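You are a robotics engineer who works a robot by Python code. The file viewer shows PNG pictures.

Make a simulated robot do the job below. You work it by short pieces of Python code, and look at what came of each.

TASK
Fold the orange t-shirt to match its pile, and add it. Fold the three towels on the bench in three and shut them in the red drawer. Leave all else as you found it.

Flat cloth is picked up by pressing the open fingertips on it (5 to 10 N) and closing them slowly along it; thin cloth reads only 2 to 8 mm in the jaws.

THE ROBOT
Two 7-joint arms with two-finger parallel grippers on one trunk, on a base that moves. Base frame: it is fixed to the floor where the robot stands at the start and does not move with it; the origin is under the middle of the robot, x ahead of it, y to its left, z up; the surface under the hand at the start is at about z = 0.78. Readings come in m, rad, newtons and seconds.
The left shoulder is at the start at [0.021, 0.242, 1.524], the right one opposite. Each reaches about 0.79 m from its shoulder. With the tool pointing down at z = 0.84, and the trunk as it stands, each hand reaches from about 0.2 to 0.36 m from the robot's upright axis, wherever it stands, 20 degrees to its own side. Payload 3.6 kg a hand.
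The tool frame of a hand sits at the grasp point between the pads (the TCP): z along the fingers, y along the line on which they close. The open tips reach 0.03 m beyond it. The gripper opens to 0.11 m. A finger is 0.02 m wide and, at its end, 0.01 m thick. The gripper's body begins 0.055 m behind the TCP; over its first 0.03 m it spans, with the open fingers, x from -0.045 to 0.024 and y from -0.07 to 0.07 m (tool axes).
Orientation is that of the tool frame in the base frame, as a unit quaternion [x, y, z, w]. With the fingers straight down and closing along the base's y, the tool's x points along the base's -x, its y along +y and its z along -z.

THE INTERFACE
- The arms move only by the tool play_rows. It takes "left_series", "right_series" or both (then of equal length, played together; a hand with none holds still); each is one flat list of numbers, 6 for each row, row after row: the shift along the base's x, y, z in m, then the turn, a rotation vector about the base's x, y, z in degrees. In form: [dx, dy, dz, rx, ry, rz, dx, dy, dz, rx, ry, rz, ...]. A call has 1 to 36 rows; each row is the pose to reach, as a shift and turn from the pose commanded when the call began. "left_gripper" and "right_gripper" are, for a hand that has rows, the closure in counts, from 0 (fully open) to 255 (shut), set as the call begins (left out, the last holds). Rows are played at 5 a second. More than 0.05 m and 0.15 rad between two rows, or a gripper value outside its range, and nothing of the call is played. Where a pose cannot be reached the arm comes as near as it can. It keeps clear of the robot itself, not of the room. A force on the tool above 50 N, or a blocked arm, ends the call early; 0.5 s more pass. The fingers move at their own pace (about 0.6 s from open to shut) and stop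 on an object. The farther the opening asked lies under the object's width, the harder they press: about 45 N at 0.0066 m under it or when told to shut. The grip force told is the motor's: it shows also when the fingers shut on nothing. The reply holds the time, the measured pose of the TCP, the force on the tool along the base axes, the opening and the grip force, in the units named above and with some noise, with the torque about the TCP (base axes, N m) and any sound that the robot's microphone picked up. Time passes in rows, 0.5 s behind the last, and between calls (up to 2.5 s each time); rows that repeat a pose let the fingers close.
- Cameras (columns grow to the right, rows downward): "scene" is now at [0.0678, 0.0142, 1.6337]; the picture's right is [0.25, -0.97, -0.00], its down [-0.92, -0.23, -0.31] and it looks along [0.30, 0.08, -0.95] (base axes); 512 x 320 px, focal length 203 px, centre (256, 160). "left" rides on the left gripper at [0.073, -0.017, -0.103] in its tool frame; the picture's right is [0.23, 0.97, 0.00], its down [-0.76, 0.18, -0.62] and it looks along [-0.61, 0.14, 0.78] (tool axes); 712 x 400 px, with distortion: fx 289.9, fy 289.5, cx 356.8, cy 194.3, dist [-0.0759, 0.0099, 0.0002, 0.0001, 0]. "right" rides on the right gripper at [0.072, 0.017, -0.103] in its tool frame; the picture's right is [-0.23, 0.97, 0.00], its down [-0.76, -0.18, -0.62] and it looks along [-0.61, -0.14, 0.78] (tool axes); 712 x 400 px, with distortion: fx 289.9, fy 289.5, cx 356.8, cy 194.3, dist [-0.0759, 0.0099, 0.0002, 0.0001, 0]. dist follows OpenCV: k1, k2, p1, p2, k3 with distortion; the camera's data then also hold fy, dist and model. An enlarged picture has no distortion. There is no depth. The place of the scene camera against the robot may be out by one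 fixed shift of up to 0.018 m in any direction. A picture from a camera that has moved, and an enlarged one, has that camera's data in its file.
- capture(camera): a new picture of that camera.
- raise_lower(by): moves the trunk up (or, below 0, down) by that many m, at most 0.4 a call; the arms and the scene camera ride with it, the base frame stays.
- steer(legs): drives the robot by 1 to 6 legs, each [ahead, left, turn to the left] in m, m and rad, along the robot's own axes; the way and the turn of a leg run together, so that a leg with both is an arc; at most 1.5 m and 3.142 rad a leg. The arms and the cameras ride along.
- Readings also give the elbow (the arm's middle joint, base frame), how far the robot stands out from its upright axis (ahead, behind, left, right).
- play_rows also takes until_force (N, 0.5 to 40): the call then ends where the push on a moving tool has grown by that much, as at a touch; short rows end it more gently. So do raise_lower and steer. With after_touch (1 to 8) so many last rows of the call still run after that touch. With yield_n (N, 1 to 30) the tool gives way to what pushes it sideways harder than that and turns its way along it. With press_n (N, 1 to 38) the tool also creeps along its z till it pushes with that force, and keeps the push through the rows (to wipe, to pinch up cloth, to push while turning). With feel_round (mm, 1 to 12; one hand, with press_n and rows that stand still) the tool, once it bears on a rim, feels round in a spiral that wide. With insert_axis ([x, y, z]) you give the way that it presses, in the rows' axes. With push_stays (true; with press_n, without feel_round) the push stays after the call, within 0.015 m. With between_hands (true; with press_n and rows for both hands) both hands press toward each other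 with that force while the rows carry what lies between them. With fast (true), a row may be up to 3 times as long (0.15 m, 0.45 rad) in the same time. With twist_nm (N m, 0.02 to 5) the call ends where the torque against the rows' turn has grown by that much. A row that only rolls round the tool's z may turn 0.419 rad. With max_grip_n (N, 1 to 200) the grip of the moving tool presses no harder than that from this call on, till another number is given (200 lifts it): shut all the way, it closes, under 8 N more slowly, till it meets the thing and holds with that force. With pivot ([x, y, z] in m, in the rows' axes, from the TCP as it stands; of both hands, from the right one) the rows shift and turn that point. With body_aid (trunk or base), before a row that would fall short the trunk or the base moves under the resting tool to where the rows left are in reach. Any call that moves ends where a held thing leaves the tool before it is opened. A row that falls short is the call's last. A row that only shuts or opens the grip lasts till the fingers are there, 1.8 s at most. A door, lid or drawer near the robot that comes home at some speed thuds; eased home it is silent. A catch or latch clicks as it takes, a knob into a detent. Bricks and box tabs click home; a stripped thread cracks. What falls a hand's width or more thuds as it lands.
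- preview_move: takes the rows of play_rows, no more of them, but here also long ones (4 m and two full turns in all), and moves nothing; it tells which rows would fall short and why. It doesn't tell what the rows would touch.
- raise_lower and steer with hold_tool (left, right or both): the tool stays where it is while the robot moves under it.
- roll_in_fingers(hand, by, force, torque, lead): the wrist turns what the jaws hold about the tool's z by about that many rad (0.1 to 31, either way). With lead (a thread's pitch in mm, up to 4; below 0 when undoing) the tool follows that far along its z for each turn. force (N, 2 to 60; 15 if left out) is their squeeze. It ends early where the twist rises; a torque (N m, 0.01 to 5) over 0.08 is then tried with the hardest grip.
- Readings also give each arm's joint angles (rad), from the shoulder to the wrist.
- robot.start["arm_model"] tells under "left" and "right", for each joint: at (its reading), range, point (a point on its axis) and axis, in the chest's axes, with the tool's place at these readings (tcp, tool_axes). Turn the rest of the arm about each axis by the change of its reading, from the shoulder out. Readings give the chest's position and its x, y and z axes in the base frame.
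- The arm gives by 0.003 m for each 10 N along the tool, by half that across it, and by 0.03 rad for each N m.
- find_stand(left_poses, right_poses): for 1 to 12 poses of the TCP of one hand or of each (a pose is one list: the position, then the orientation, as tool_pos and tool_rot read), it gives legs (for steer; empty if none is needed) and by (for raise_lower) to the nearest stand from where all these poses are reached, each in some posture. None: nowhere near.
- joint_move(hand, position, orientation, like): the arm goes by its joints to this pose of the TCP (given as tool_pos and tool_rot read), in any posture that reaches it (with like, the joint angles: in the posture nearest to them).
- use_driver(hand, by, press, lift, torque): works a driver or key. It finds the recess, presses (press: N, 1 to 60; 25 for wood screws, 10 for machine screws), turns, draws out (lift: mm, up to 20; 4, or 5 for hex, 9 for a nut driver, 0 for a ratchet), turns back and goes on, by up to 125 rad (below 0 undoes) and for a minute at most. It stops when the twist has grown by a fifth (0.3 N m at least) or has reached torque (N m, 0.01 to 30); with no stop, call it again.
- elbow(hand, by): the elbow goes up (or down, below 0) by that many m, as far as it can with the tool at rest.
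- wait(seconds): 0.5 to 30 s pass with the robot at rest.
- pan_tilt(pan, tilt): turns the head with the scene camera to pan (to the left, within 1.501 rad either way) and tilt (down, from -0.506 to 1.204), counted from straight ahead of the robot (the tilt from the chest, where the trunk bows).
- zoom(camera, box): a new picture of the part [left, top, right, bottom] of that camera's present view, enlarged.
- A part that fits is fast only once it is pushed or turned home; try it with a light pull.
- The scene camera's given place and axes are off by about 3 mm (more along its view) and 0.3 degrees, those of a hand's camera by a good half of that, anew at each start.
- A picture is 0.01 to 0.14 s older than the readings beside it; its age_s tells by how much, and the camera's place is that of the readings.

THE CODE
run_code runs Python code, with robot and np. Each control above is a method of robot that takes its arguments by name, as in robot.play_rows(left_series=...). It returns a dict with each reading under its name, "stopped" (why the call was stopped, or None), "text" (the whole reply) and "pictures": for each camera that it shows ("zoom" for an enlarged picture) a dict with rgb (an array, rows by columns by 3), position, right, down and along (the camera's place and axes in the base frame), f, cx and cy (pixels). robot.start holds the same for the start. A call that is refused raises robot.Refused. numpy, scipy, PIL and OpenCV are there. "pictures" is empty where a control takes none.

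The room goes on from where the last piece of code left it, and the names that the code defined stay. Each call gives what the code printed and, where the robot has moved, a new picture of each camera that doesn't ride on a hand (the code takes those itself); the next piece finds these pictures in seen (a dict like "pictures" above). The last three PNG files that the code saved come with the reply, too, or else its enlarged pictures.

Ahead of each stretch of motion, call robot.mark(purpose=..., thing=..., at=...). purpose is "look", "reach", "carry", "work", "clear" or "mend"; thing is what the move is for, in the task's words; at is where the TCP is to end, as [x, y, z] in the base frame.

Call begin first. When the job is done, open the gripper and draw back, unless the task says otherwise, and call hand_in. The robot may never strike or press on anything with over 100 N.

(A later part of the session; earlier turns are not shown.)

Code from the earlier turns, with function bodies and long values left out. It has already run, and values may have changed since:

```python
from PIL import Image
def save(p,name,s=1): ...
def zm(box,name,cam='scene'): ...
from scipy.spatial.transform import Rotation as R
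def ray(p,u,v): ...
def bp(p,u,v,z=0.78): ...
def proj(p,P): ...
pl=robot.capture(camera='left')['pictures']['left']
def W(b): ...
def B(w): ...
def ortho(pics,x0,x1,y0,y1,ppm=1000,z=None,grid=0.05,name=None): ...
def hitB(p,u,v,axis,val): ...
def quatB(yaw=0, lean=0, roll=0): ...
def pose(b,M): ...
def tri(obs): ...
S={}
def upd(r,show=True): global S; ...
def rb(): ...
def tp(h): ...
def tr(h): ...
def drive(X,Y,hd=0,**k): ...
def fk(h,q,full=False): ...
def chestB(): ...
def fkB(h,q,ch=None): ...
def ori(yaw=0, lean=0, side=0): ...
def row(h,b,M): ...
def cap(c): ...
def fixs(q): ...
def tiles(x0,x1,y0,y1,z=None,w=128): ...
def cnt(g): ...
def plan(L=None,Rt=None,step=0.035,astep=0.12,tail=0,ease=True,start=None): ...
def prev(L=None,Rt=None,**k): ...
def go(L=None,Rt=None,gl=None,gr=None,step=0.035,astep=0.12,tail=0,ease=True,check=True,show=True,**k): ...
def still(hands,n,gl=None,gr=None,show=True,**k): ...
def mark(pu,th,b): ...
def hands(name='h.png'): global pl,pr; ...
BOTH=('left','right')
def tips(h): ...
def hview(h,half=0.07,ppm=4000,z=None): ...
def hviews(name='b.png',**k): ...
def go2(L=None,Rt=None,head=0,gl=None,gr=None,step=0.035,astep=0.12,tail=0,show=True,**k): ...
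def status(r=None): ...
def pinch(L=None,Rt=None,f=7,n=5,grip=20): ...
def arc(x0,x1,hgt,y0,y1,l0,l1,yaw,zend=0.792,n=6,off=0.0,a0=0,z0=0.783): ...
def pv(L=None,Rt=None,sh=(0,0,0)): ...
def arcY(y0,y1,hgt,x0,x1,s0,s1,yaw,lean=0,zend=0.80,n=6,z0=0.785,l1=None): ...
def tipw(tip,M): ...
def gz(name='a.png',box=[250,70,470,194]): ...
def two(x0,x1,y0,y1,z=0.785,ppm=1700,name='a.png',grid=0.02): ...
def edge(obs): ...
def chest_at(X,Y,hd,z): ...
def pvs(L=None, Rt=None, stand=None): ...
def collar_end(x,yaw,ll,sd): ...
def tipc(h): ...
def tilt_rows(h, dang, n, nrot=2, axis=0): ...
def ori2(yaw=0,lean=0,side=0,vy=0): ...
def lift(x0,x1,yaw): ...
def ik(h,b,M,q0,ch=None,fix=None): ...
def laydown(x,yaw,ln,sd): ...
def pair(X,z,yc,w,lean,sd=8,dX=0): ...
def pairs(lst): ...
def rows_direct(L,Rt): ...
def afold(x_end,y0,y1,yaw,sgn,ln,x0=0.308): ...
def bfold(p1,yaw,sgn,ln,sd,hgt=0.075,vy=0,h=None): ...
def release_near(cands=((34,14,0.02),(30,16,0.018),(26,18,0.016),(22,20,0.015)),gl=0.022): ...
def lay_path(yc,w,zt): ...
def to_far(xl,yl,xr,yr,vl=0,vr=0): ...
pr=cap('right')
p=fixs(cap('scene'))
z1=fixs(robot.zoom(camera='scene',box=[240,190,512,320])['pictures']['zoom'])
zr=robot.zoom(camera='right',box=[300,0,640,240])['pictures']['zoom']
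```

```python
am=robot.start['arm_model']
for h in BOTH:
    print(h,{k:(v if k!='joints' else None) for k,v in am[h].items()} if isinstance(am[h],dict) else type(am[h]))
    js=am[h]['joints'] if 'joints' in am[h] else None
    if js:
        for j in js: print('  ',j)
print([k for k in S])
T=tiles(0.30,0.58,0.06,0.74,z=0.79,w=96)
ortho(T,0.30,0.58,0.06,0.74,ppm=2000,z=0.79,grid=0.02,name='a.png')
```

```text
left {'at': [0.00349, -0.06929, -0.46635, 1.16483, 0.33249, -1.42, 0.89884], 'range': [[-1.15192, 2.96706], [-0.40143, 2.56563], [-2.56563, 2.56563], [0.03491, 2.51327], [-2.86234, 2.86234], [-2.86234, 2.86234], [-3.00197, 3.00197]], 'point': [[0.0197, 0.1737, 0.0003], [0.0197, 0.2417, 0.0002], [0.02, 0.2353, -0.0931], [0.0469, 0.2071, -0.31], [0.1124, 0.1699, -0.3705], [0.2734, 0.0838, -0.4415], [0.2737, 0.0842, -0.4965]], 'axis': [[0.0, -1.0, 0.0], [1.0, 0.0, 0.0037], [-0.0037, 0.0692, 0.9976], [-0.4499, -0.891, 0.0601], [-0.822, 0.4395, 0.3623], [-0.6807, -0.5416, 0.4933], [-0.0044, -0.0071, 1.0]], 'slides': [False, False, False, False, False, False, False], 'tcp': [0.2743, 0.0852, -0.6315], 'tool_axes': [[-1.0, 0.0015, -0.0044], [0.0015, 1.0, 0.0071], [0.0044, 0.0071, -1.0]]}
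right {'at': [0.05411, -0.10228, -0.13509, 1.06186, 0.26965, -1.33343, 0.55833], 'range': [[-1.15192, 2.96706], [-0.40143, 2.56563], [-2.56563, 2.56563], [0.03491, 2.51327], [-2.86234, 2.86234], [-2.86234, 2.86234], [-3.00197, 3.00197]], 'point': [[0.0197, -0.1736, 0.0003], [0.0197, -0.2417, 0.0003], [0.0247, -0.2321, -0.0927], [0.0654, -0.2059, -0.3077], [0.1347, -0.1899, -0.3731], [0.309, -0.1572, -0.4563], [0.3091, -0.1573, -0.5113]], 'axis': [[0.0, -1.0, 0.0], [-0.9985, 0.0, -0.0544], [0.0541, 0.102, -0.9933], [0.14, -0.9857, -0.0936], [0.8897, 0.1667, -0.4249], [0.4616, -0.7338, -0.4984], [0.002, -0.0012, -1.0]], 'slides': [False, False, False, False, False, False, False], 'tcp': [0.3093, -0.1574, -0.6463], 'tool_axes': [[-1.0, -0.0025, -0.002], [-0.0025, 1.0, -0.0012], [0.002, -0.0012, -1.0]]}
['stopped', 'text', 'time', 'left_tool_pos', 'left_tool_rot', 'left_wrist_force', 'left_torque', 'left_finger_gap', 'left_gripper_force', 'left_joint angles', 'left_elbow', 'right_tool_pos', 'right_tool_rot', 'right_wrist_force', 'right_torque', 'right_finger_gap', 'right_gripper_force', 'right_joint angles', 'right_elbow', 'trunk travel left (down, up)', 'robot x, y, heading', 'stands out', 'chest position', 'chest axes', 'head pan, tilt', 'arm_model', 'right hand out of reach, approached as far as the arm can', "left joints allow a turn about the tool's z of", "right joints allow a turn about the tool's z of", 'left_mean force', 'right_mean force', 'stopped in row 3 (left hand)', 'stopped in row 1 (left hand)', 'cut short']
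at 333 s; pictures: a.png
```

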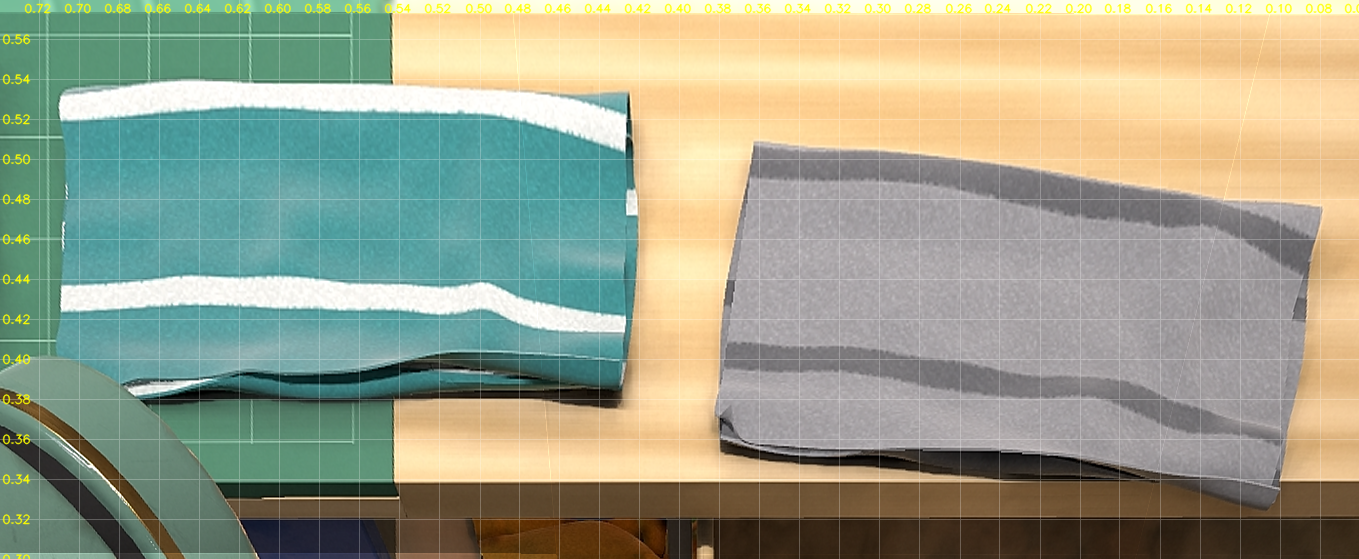

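```python
a=robot.zoom(camera='right',box=[90,100,310,224])['pictures']['zoom'];save(a,'a.png',1.8)
b=robot.zoom(camera='left',box=[500,170,712,290])['pictures']['zoom'];save(b,'b.png',1.8)
c=robot.zoom(camera='scene',box=[252,160,352,215])['pictures']['zoom'];save(c,'s.png',2.5)
print(S['trunk travel left (down, up)'],S['chest position'],S['chest axes'])
```

```text
[-0.323, 0.44] [-0.0579, 0.4129, 1.2099] [[0.9582, -0.2559, -0.1277], [0.258, 0.9661, 0.0001], [0.1233, -0.033, 0.9918]]
at 333 s; pictures: a.png, b.png, s.png
```

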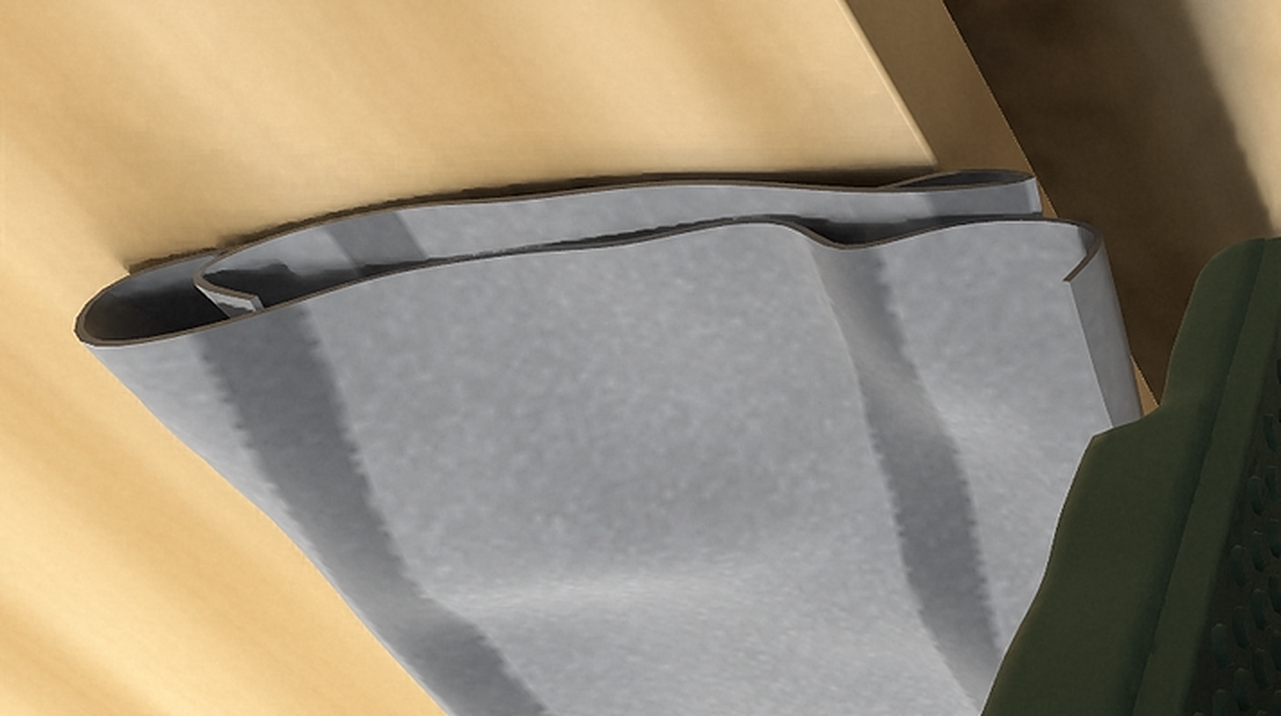

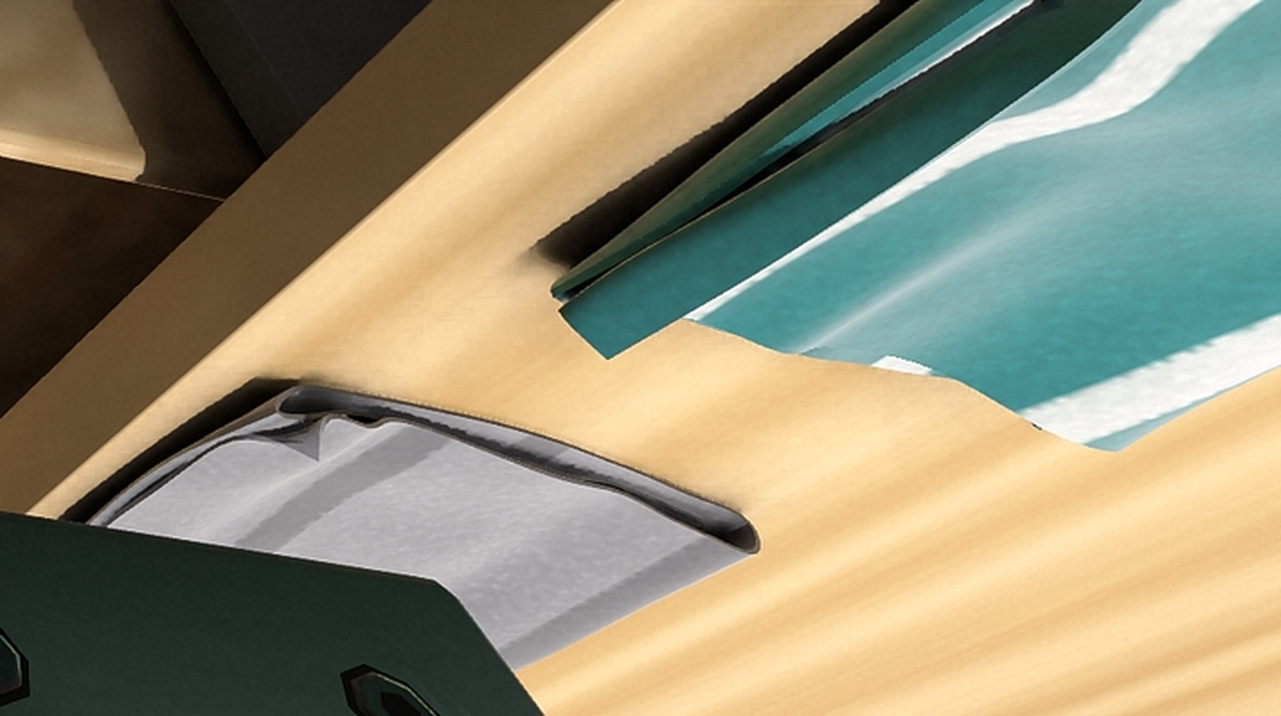

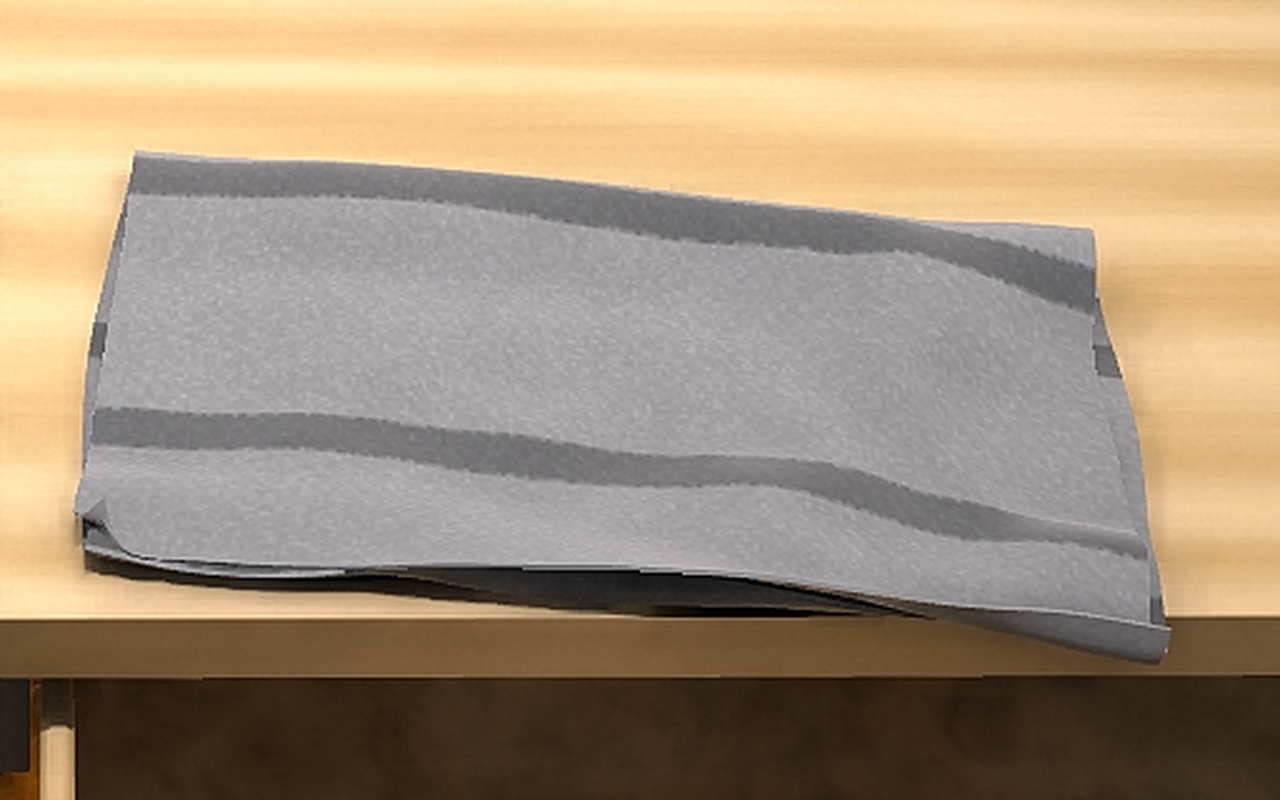

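```python
def pe(X,z,yc,w,sd,lean=0,vy=0,dy=0):
    # two hands closing along the packet's length; w = distance of the tip middles
    a=np.radians(vy);u=np.array([-np.sin(a),np.cos(a),0]);c=np.array([X,yc+dy,z])
    return tipw(c+u*w/2,ori2(0,lean,-sd,vy)),tipw(c-u*w/2,ori2(0,lean,sd,vy))
def pes(lst,dy=0):
    a=[pe(*e,dy=dy) if len(e)==7 else pe(*(tuple(e)+(0,)*(7-len(e))),dy=dy) for e in lst];return [x[0] for x in a],[x[1] for x in a]
def pvl(L,Rt):
    o=rows_direct(L,Rt);return robot.preview_move(**o)['text']
for Yr in (0.30,0.27,0.24):
    dy=0.384-Yr
    L,Rr=pes([(0.365,0.83,0.237,0.24,6,0,-6),(0.365,0.783,0.237,0.24,6,0,-6),(0.365,0.785,0.237,0.19,15,0,-6),(0.30,0.92,0.2,0.19,15,0,0),(0.29,0.76,0.10,0.19,20,0,0),(0.185,0.625,0.10,0.20,40,0,0),(0.185,0.65,0.10,0.25,40,0,0),(0.2,0.82,0.10,0.25,10,0,0)],dy)
    print(Yr,pvl(L,Rr))
```

```text
0.3 every row is in reach
0.27 every row is in reach
0.24 every row is in reach
at 333 s; pictures: scene
```

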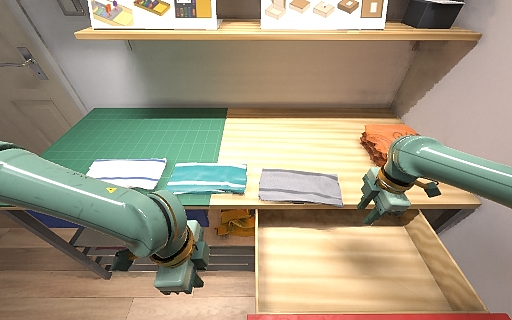

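```python
for Yr in (0.384,0.36,0.33):
    dy=0.384-Yr
    L,Rr=pes([(0.365,0.83,0.237,0.24,6,0,-6),(0.365,0.783,0.237,0.24,6,0,-6),(0.365,0.785,0.237,0.19,15,0,-6),(0.30,0.92,0.2,0.19,15,0,0),(0.29,0.76,0.10,0.19,20,0,0),(0.185,0.625,0.10,0.20,40,0,0),(0.185,0.65,0.10,0.25,40,0,0),(0.2,0.82,0.10,0.25,10,0,0)],dy)
    print(Yr,pvl(L,Rr))
```

```text
0.384 left hand would fall short: row 2, 3, 5 (row 2: the arm is stretched; short by 0.024 m and 0.0 rad; another posture of the arm reaches the last pose; with body_aid the robot looks for a place from which the rows are in reach)
0.36 every row is in reach
0.33 every row is in reach
at 333 s; pictures: scene
```

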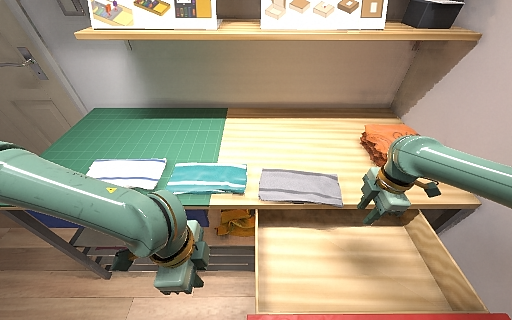

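```python
mark('reach','grey towel',[0.365,0.237,0.85])
drive(-0.206,0.295,0)
L,Rr=pes([(0.365,0.82,0.236,0.244,6,0,-6)])
go(L,Rr,gl=0.06,gr=0.06,step=0.04,astep=0.13)
hands(); hviews(z=0.785)
```

```text
t=334.3 robot [-0.206  0.295  0.   ] chest [-0.161  0.297  1.21 ] bow 7.3 out [0.52, 0.3, 0.49, 0.56]
  L [0.1055 0.4204 0.8947] z [ 0.   -0.13 -0.99] y [1. 0. 0.] F [-0.1  0.3  0.1] gap 0.0223 g 0.1 elb [0.12 0.71 1.19] q [ 1.7   0.67 -2.07  2.33  1.54 -1.28  0.52]
  R [0.2576 0.0053 0.8833] z [ 0.   0.1 -1. ] y [-1.  0. -0.] F [ 0.7 -0.2  0.6] gap 0.0357 g 0.1 elb [ 0.03 -0.19  1.12] q [ 1.2   0.99 -1.34  1.76  1.83 -1.64 -0.33]
t=337.7 robot [-0.206  0.295  0.   ] chest [-0.161  0.296  1.21 ] bow 7.4 out [0.65, 0.3, 0.32, 0.44]
  L [0.3783 0.3597 0.8496] z [-0.02 -0.11 -0.99] y [ 0.1   0.99 -0.11] F [-0.3 -0.2 -0.1] gap 0.0605 g 0.1 elb [0.16 0.54 1.14] q [ 1.52  0.1  -1.9   0.84  2.15 -1.34  0.98]
  R [0.3521 0.1115 0.8488] z [ 0.01  0.11 -0.99] y [0.1  0.99 0.11] F [ 0.4 -0.7  0.2] gap 0.0595 g 0.1 elb [ 0.12 -0.08  1.1 ] q [ 1.3   0.52 -1.45  1.25  1.8  -1.56  1.28]
at 338 s; pictures: scene, h.png, b.png
```

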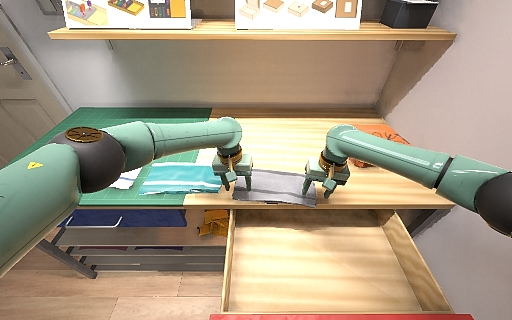

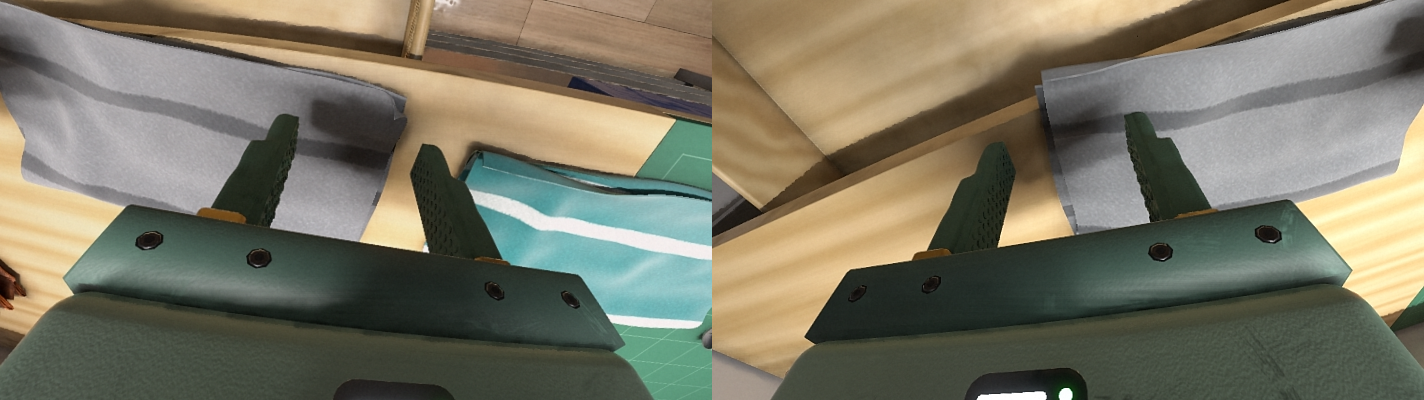

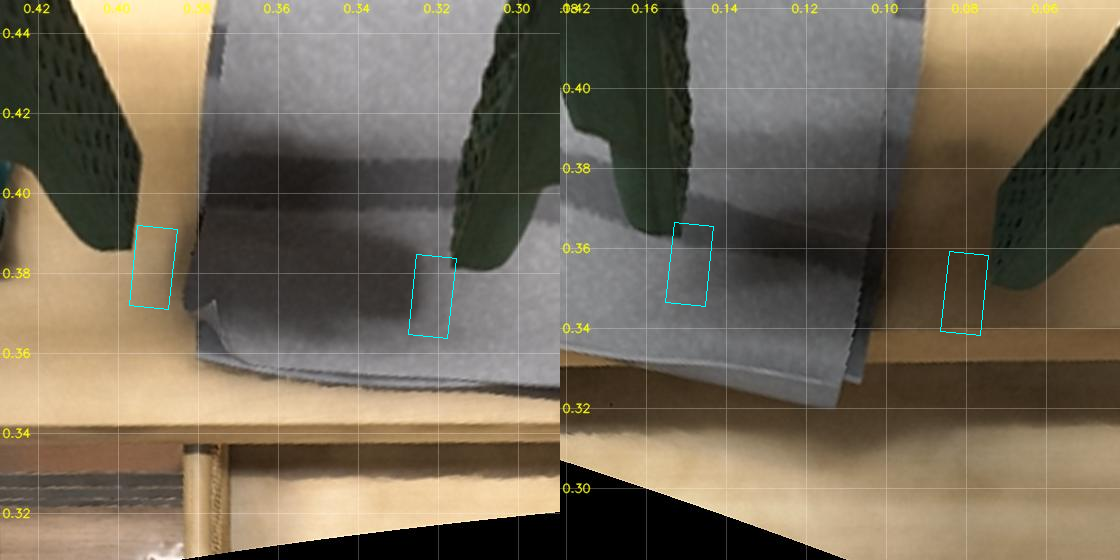

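```python
def plow_rows(h,shift,dang,vy,n=6,prof=(0.55,1.0)):
    s=-1 if h=='left' else 1
    a=np.radians(vy);u=np.array([-np.sin(a),np.cos(a),0]);ax=np.array([np.cos(a),np.sin(a),0])
    c=tipc(h);out=[]
    for i in range(n):
        f=prof[i] if i<len(prof) else 1
        M=R.from_rotvec(W(ax)*np.radians(s*dang)*f)*tr(h)
        out+=row(h,tipw(c+s*u*shift*f,M)[0],M)
    return [float(x) for x in out]
def plow(a,b,vy,sd=6,lean=0,shift=0.023,dang=8,f=7):
    go([tipw(a,ori2(0,lean,-sd,vy))],[tipw(b,ori2(0,lean,sd,vy))],step=0.02,show=False)
    still(BOTH,4,press_n=f,show=False)
    print('pressed',[(np.round(tipc(h),4),S[h+'_wrist_force']) for h in BOTH])
    global PL,PR
    PL=cap('left');PR=cap('right')
    upd(robot.play_rows(left_series=plow_rows('left',shift,dang,vy),right_series=plow_rows('right',shift,dang,vy),left_gripper=255,right_gripper=255,press_n=f,max_grip_n=20))
a=tipc('left');b=tipc('right');print(a,b)
mark('reach','grey towel',[0.365,0.24,0.815])
plow([a[0],a[1],0.786],[b[0]+0.001,b[1]+0.011,0.786],-6)
hands();gz('a.png',[220,50,500,208])
Image.fromarray(np.hstack([PL['rgb'],PR['rgb']])).save('b.png')
```

```text
[0.377739   0.35649449 0.81977245] [0.35232227 0.11474362 0.81897245]
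pressed [(array([0.3776, 0.3569, 0.786 ]), [-3.0, 2.5, 8.5]), (array([0.3525, 0.1251, 0.7839]), [-0.9, -0.7, 6.2])]
t=342.2 robot [-0.206  0.295  0.   ] chest [-0.161  0.296  1.21 ] bow 7.3 out [0.65, 0.3, 0.31, 0.43]
  L [0.3766 0.3417 0.8177] z [-0.02 -0.24 -0.97] y [ 0.1   0.97 -0.24] F [ 0.1 -0.1  0.4] gap 0.0192 g 0.4 elb [0.16 0.53 1.11] q [ 1.41  0.08 -1.81  0.73  2.14 -1.24  0.83]
  R [0.355  0.1404 0.8155] z [ 0.03  0.24 -0.97] y [0.11 0.97 0.24] F [ 0.7 -0.5  1.3] gap 0.018 g 1.3 elb [ 0.12 -0.06  1.07] q [ 1.2   0.47 -1.39  1.16  1.76 -1.4   1.14]
at 343 s; pictures: scene, h.png, a.png, b.png
```

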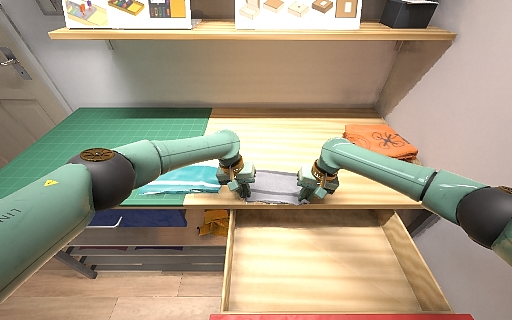

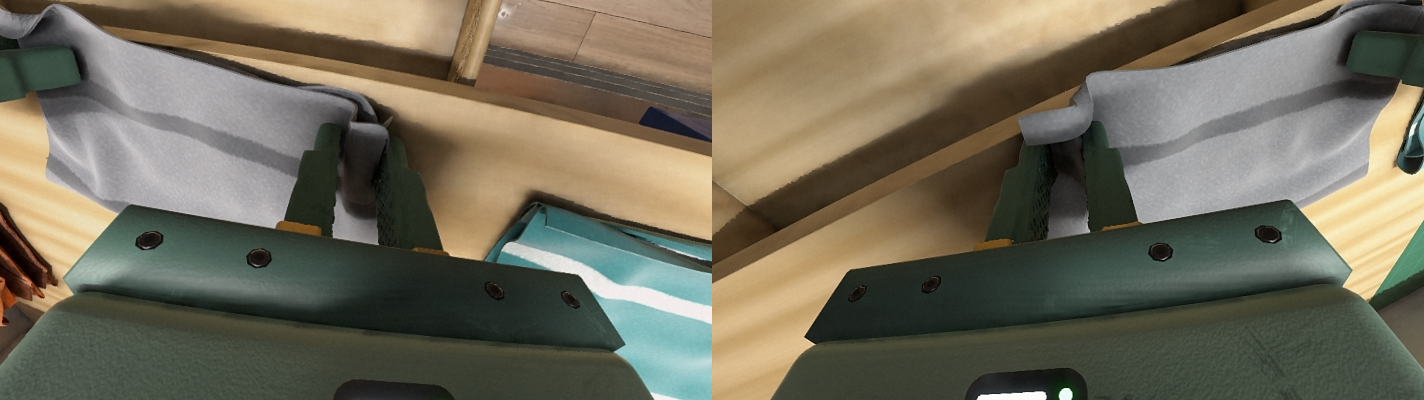

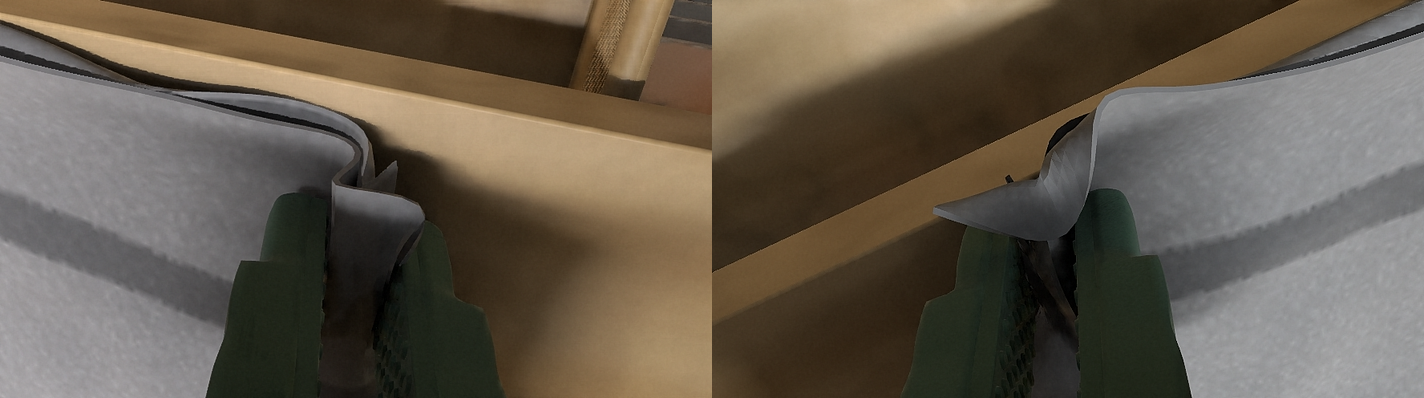

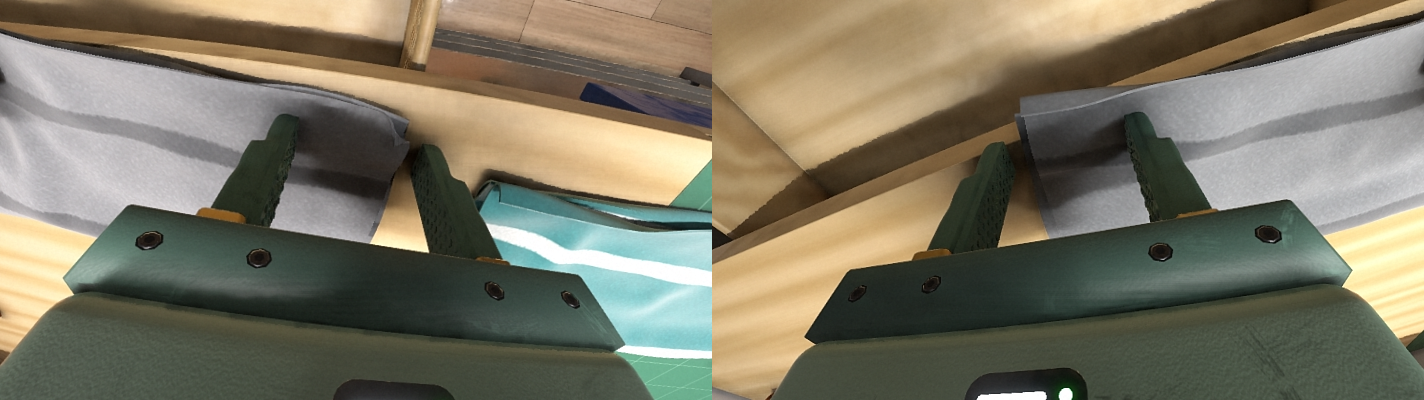

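```python
print(S['text'][:1200])
still(BOTH,2,gl=0,gr=0,max_grip_n=20)
hands();gz('a.png',[220,50,500,208])
```

```text
time: 342.2
left_tool_pos: [0.4514, 0.2342, 0.8177]
left_tool_rot: [0.179, 0.976, -0.119, -0.021]
left_wrist_force: [0.1, -0.1, 0.4]
left_mean force: [-0.39, 2.63, 3.73]
left_torque: [0.03, -0.01, -0.02]
left_finger_gap: 0.0192
left_gripper_force: 0.4
left_joint angles: [1.408, 0.079, -1.808, 0.73, 2.138, -1.244, 0.827]
left_elbow: [0.287, 0.4771, 1.1109]
right_tool_pos: [0.3791, 0.0451, 0.8155]
right_tool_rot: [0.182, 0.976, 0.118, 0.024]
right_wrist_force: [0.5, -0.7, 1.3]
right_mean force: [-1.46, -1.99, 3.15]
right_torque: [0.08, 0.05, 0.0]
right_finger_gap: 0.018
right_gripper_force: 1.3
right_joint angles: [1.203, 0.468, -1.388, 1.155, 1.761, -1.395, 1.141]
right_elbow: [0.0969, -0.0879, 1.0738]
left joints allow a turn about the tool's z of: [3.84, -2.269]
right joints allow a turn about the tool's z of: [1.92, -4.014]
trunk travel left (down, up): [-0.323, 0.44]
robot x, y, heading: [-0.1241, 0.3376, -0.258]
stands out: [0.65, 0.3, 0.31, 0.43]
chest position: [-0.0804, 0.3277, 1.21]
chest axes: [[0.9588, -0.2538, -0.1279], [0.2559, 0.9667, 0.0001], [0.1236, -0.0328, 0.9918]]
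head pan, tilt: [0.002, 0.75]
t=343.7 robot [-0.206  0.295  0.   ] chest [-0.161  0.296  1.21 ] bow 7.3 out [0.64, 0.3, 0.32, 0.43]
  L [0.376  0.3411 0.8172] z [-0.02 -0.24 -0.97] y [ 0.1   0.96 -0.24] F [-0.5 -2.6  0.1] gap 0.0112 g 17.1 elb [0.16 0.54 1.11] q [ 1.41  0.09 -1.81  0.75  2.13 -1.23  0.83]
  R [0.3551 0.141  0.8155] z [ 0.03  0.24 -0.97] y [0.1  0.96 0.24] F [0.2 2.  2. ] gap 0.0062 g 19.7 elb [ 0.12 -0.06  1.07] q [ 1.2   0.47 -1.39  1.15  1.76 -1.4   1.13]
at 344 s; pictures: scene, h.png, a.png
```

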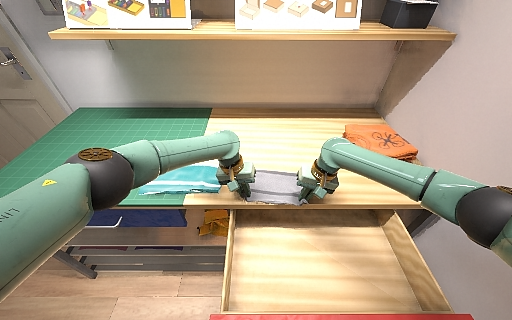

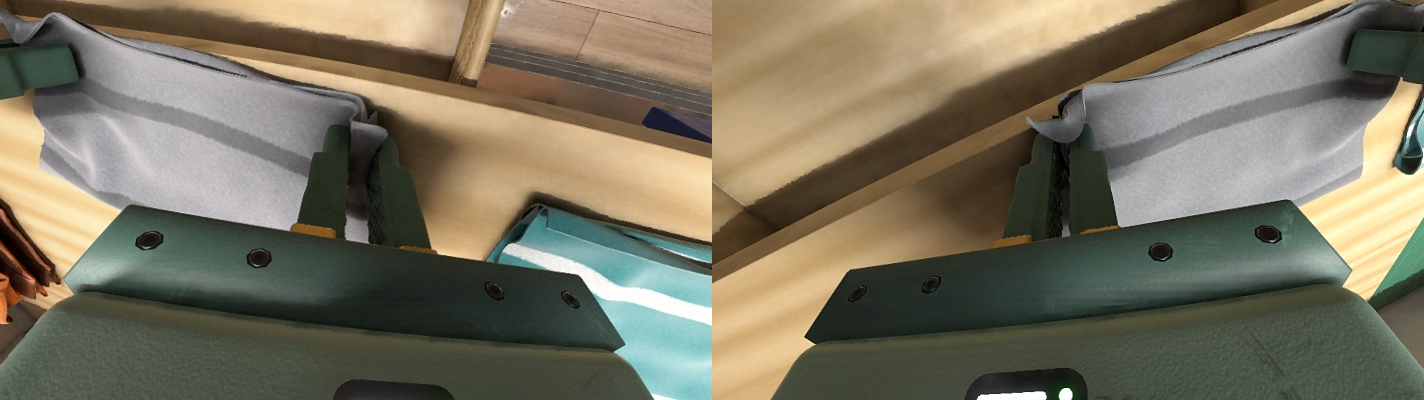

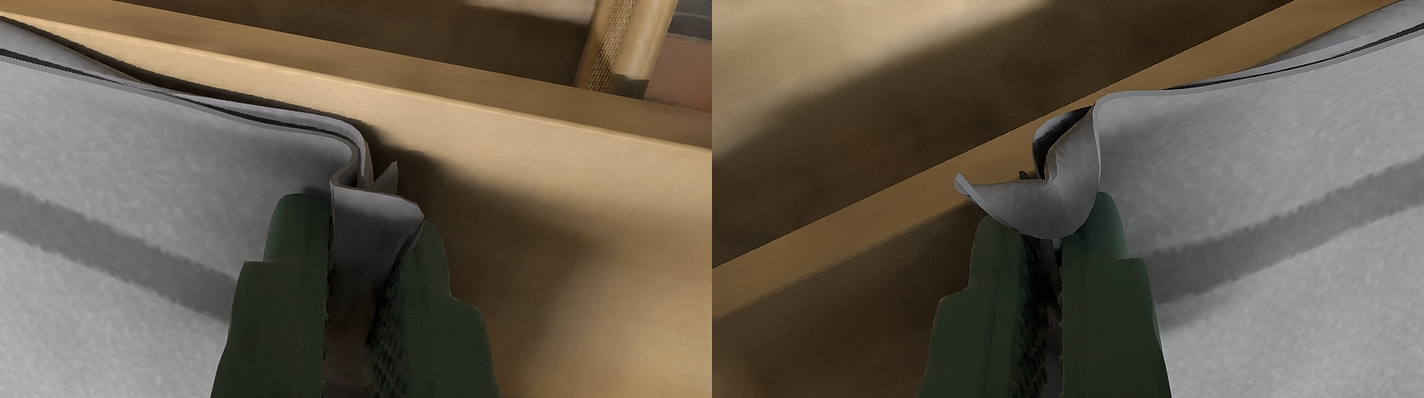

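```python
a=tipc('left');b=tipc('right');w0=np.linalg.norm((a-b)[:2]);c=(a+b)/2;print(w0,c)
mark('carry','grey towel',[0.185,0.10,0.65])
L,Rr=pes([(c[0]-0.004,0.85,c[1],w0-0.002,14,0,-5)])
go(L,Rr,step=0.025)
hands()
z=robot.zoom(camera='scene',box=[205,150,345,230])['pictures']['zoom'];save(z,'a.png',2.2)
```

```text
0.18663953795916272 [0.36571294 0.24100756 0.78724673]
t=345.1 robot [-0.206  0.295  0.   ] chest [-0.161  0.296  1.21 ] bow 7.4 out [0.64, 0.3, 0.34, 0.45]
  L [0.3706 0.3403 0.8782] z [-0.02 -0.24 -0.97] y [ 0.09  0.97 -0.24] F [-0.6 -2.2  0.2] gap 0.0109 g 20.0 elb [0.16 0.57 1.15] q [ 1.54  0.18 -1.81  0.98  2.15 -1.31  1.02]
  R [0.3523 0.1416 0.8789] z [ 0.02  0.24 -0.97] y [0.08 0.97 0.24] F [0.3 1.1 0.4] gap 0.0062 g 19.4 elb [ 0.12 -0.08  1.1 ] q [ 1.3   0.54 -1.38  1.31  1.86 -1.53  1.26]
at 345 s; pictures: scene, h.png, a.png
```

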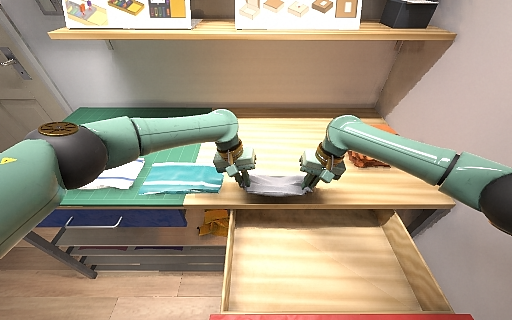

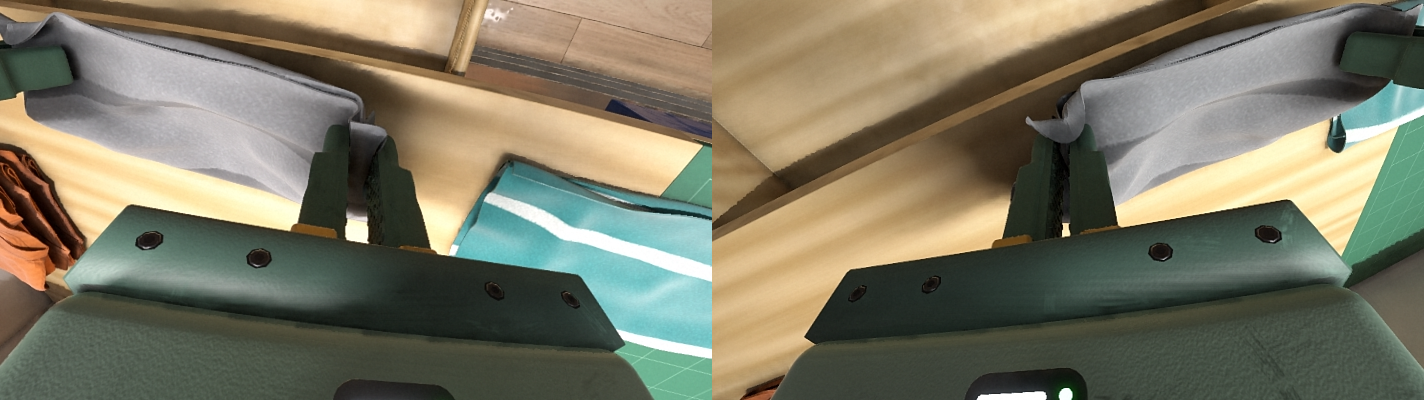

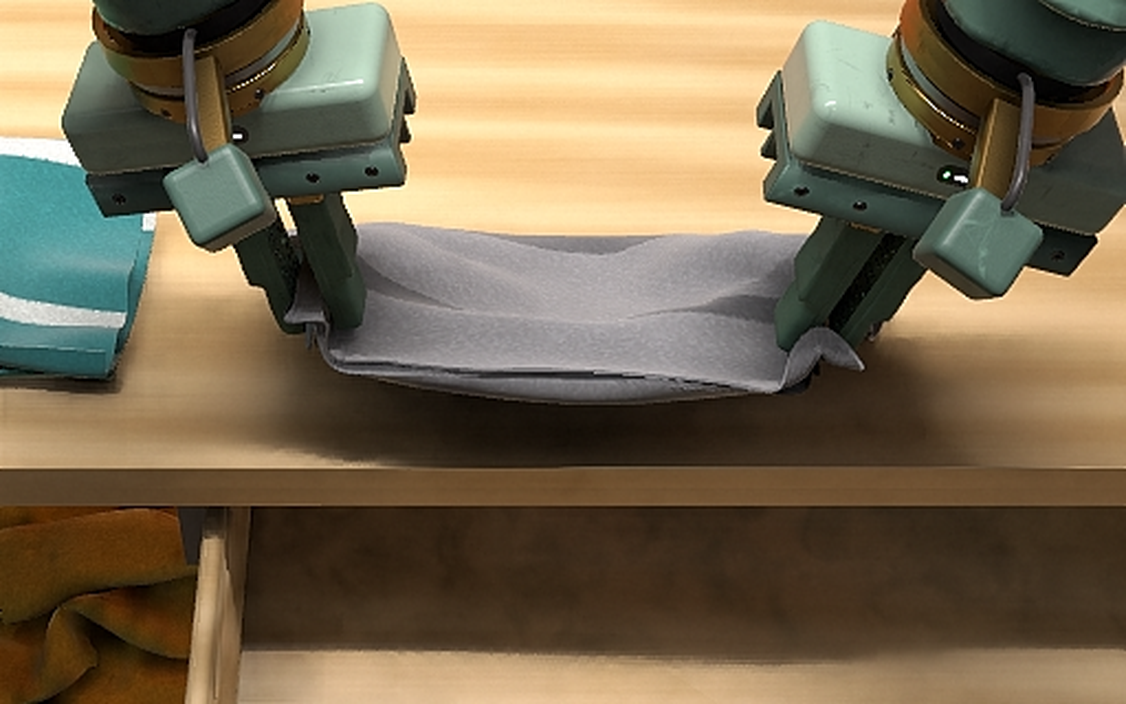

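```python
w=w0-0.002
L,Rr=pes([(0.335,0.915,0.235,w,14,0,-3),(0.28,0.905,0.18,w,16,0,0),(0.275,0.775,0.10,w,20,0,0)])
go(L,Rr,step=0.028)
hands()
z=robot.zoom(camera='scene',box=[230,170,410,290])['pictures']['zoom'];save(z,'a.png',2.2)
```

```text
t=348.6 robot [-0.206  0.295  0.   ] chest [-0.161  0.296  1.21 ] bow 7.4 out [0.54, 0.3, 0.3, 0.54]
  L [0.2752 0.2023 0.8038] z [-0.   -0.34 -0.94] y [-0.    0.94 -0.34] F [-0.2 -1.4  0. ] gap 0.0109 g 20.0 elb [0.15 0.5  1.11] q [ 1.39 -0.04 -1.91  1.07  1.88 -0.97  1.35]
  R [ 0.2757 -0.0027  0.8028] z [-0.    0.34 -0.94] y [0.   0.94 0.34] F [0.1 0.9 0.7] gap 0.0062 g 19.1 elb [ 0.03 -0.18  1.08] q [ 1.02  0.92 -1.28  1.44  1.9  -1.31  0.75]
at 349 s; pictures: scene, h.png, a.png
```

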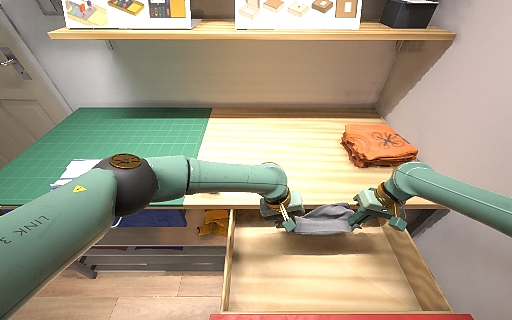

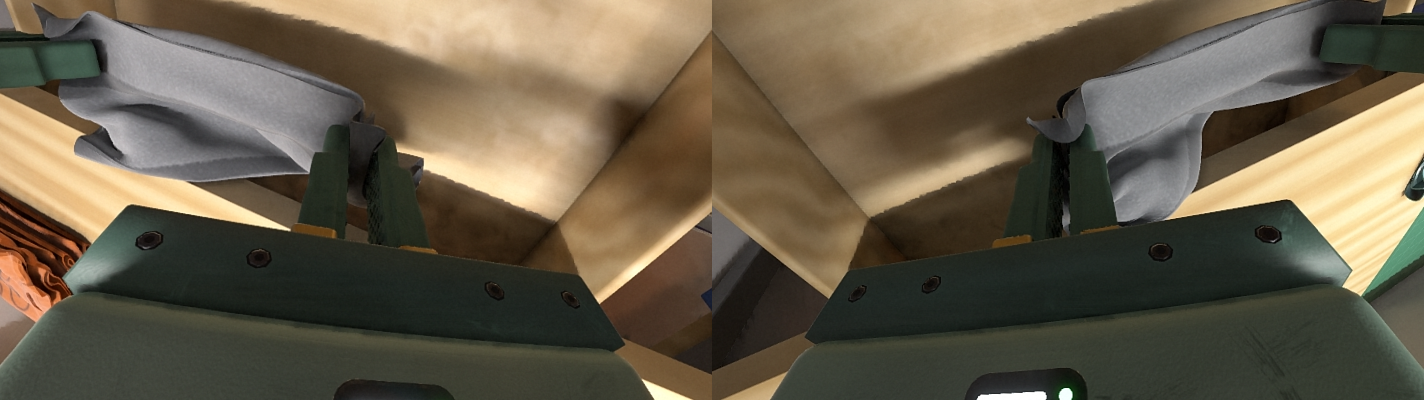

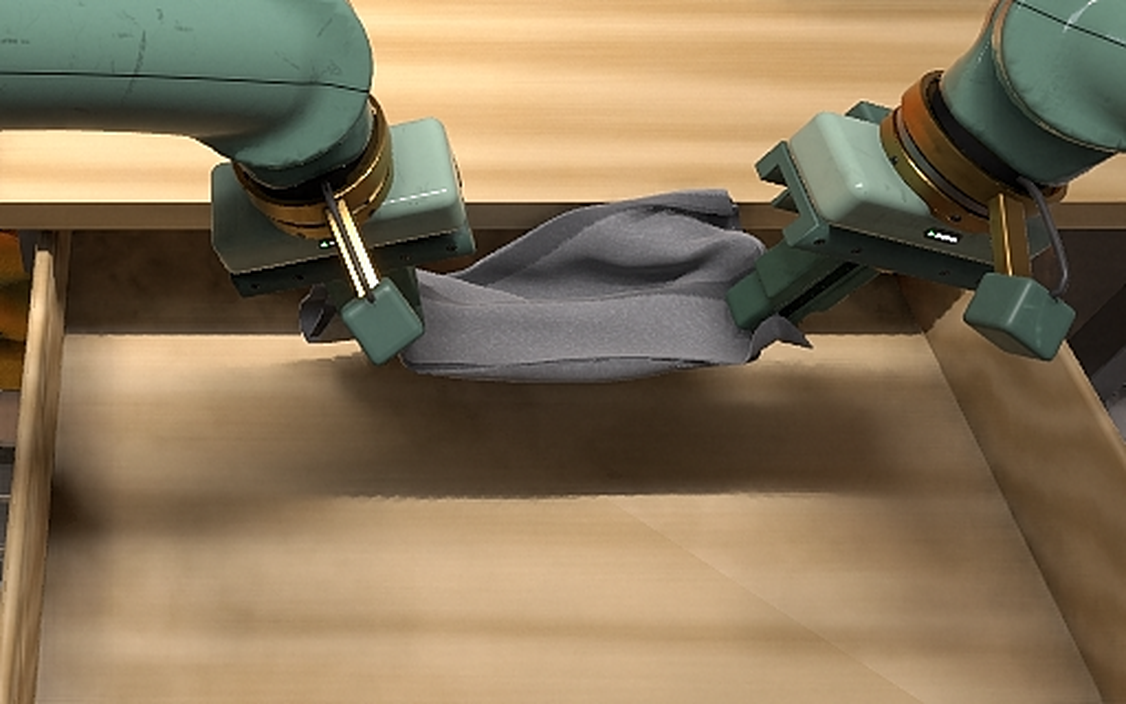

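```python
L,Rr=pes([(0.235,0.77,0.10,w,22,0,0)])
go(L,Rr,step=0.02)
hands()
z=robot.zoom(camera='scene',box=[230,170,410,290])['pictures']['zoom'];save(z,'a.png',2.2)
```

```text
t=350.1 robot [-0.206  0.295  0.   ] chest [-0.162  0.296  1.21 ] bow 7.3 out [0.5, 0.3, 0.31, 0.57]
  L [0.2343 0.2041 0.7982] z [ 0.   -0.38 -0.93] y [-0.    0.93 -0.38] F [-0.2 -1.9 -0.1] gap 0.0109 g 19.7 elb [0.15 0.52 1.11] q [ 1.41  0.03 -1.97  1.3   1.7  -0.86  1.53]
  R [ 0.2341 -0.0037  0.7983] z [ 0.    0.37 -0.93] y [0.   0.93 0.37] F [-0.1  1.2  0.6] gap 0.0062 g 18.9 elb [-0.   -0.2   1.09] q [ 0.93  1.03 -1.27  1.6   1.87 -1.21  0.76]
at 350 s; pictures: scene, h.png, a.png
```

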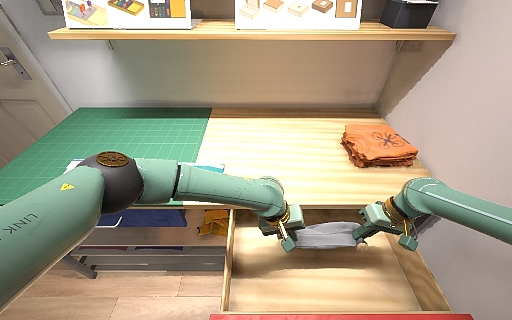

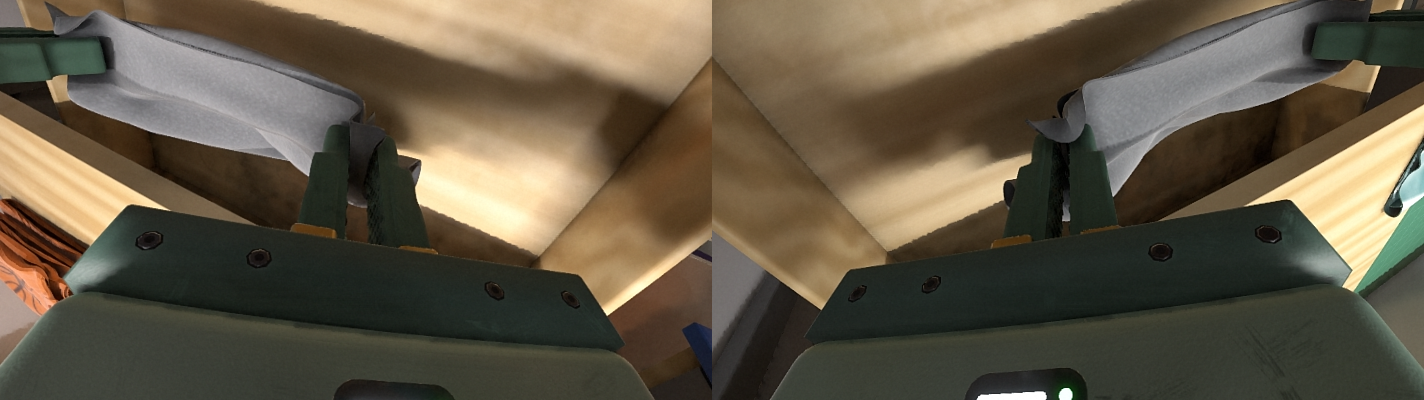

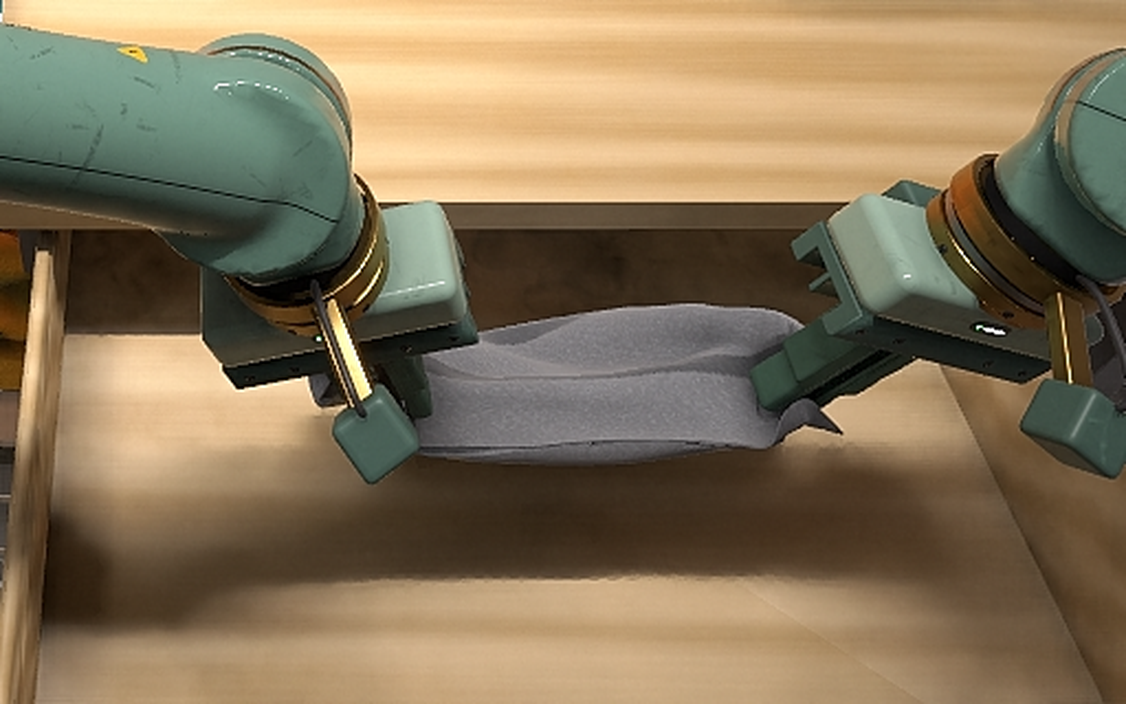

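```python
zf=fixs(z)
print(tri([(pl,(419,172)),(zf,(316/2.2,395/2.2))]))
for zz in (0.66,0.68,0.70,0.72): print(zz,hitB(pr,294,192,2,zz),hitB(pl,420,170,2,zz),hitB(zf,680/2.2,305/2.2,2,zz))
Image.fromarray(np.hstack([robot.zoom(camera='left',box=[320,110,460,220])['pictures']['zoom']['rgb'],robot.zoom(camera='right',box=[260,120,400,230])['pictures']['zoom']['rgb']])).save('b.png')
```

```text
(array([0.26883955, 0.22798822, 0.70548177]), [array([ 1.5, -1.1]), array([ 0.5, -1. ])])
0.66 [ 0.31552045 -0.0369254   0.66      ] [0.29338233 0.2273511  0.66      ] [ 0.35063786 -0.01621056  0.66      ]
0.68 [ 0.30275425 -0.03602567  0.68      ] [0.2823569  0.22737652 0.68      ] [ 0.33906114 -0.00710363  0.68      ]
0.7 [ 0.28998805 -0.03512593  0.7       ] [0.27133147 0.22740194 0.7       ] [0.32748441 0.0020033  0.7       ]
0.72 [ 0.27722185 -0.03422619  0.72      ] [0.26030603 0.22742736 0.72      ] [0.31590769 0.01111024 0.72      ]
at 351 s; pictures: b.png
```

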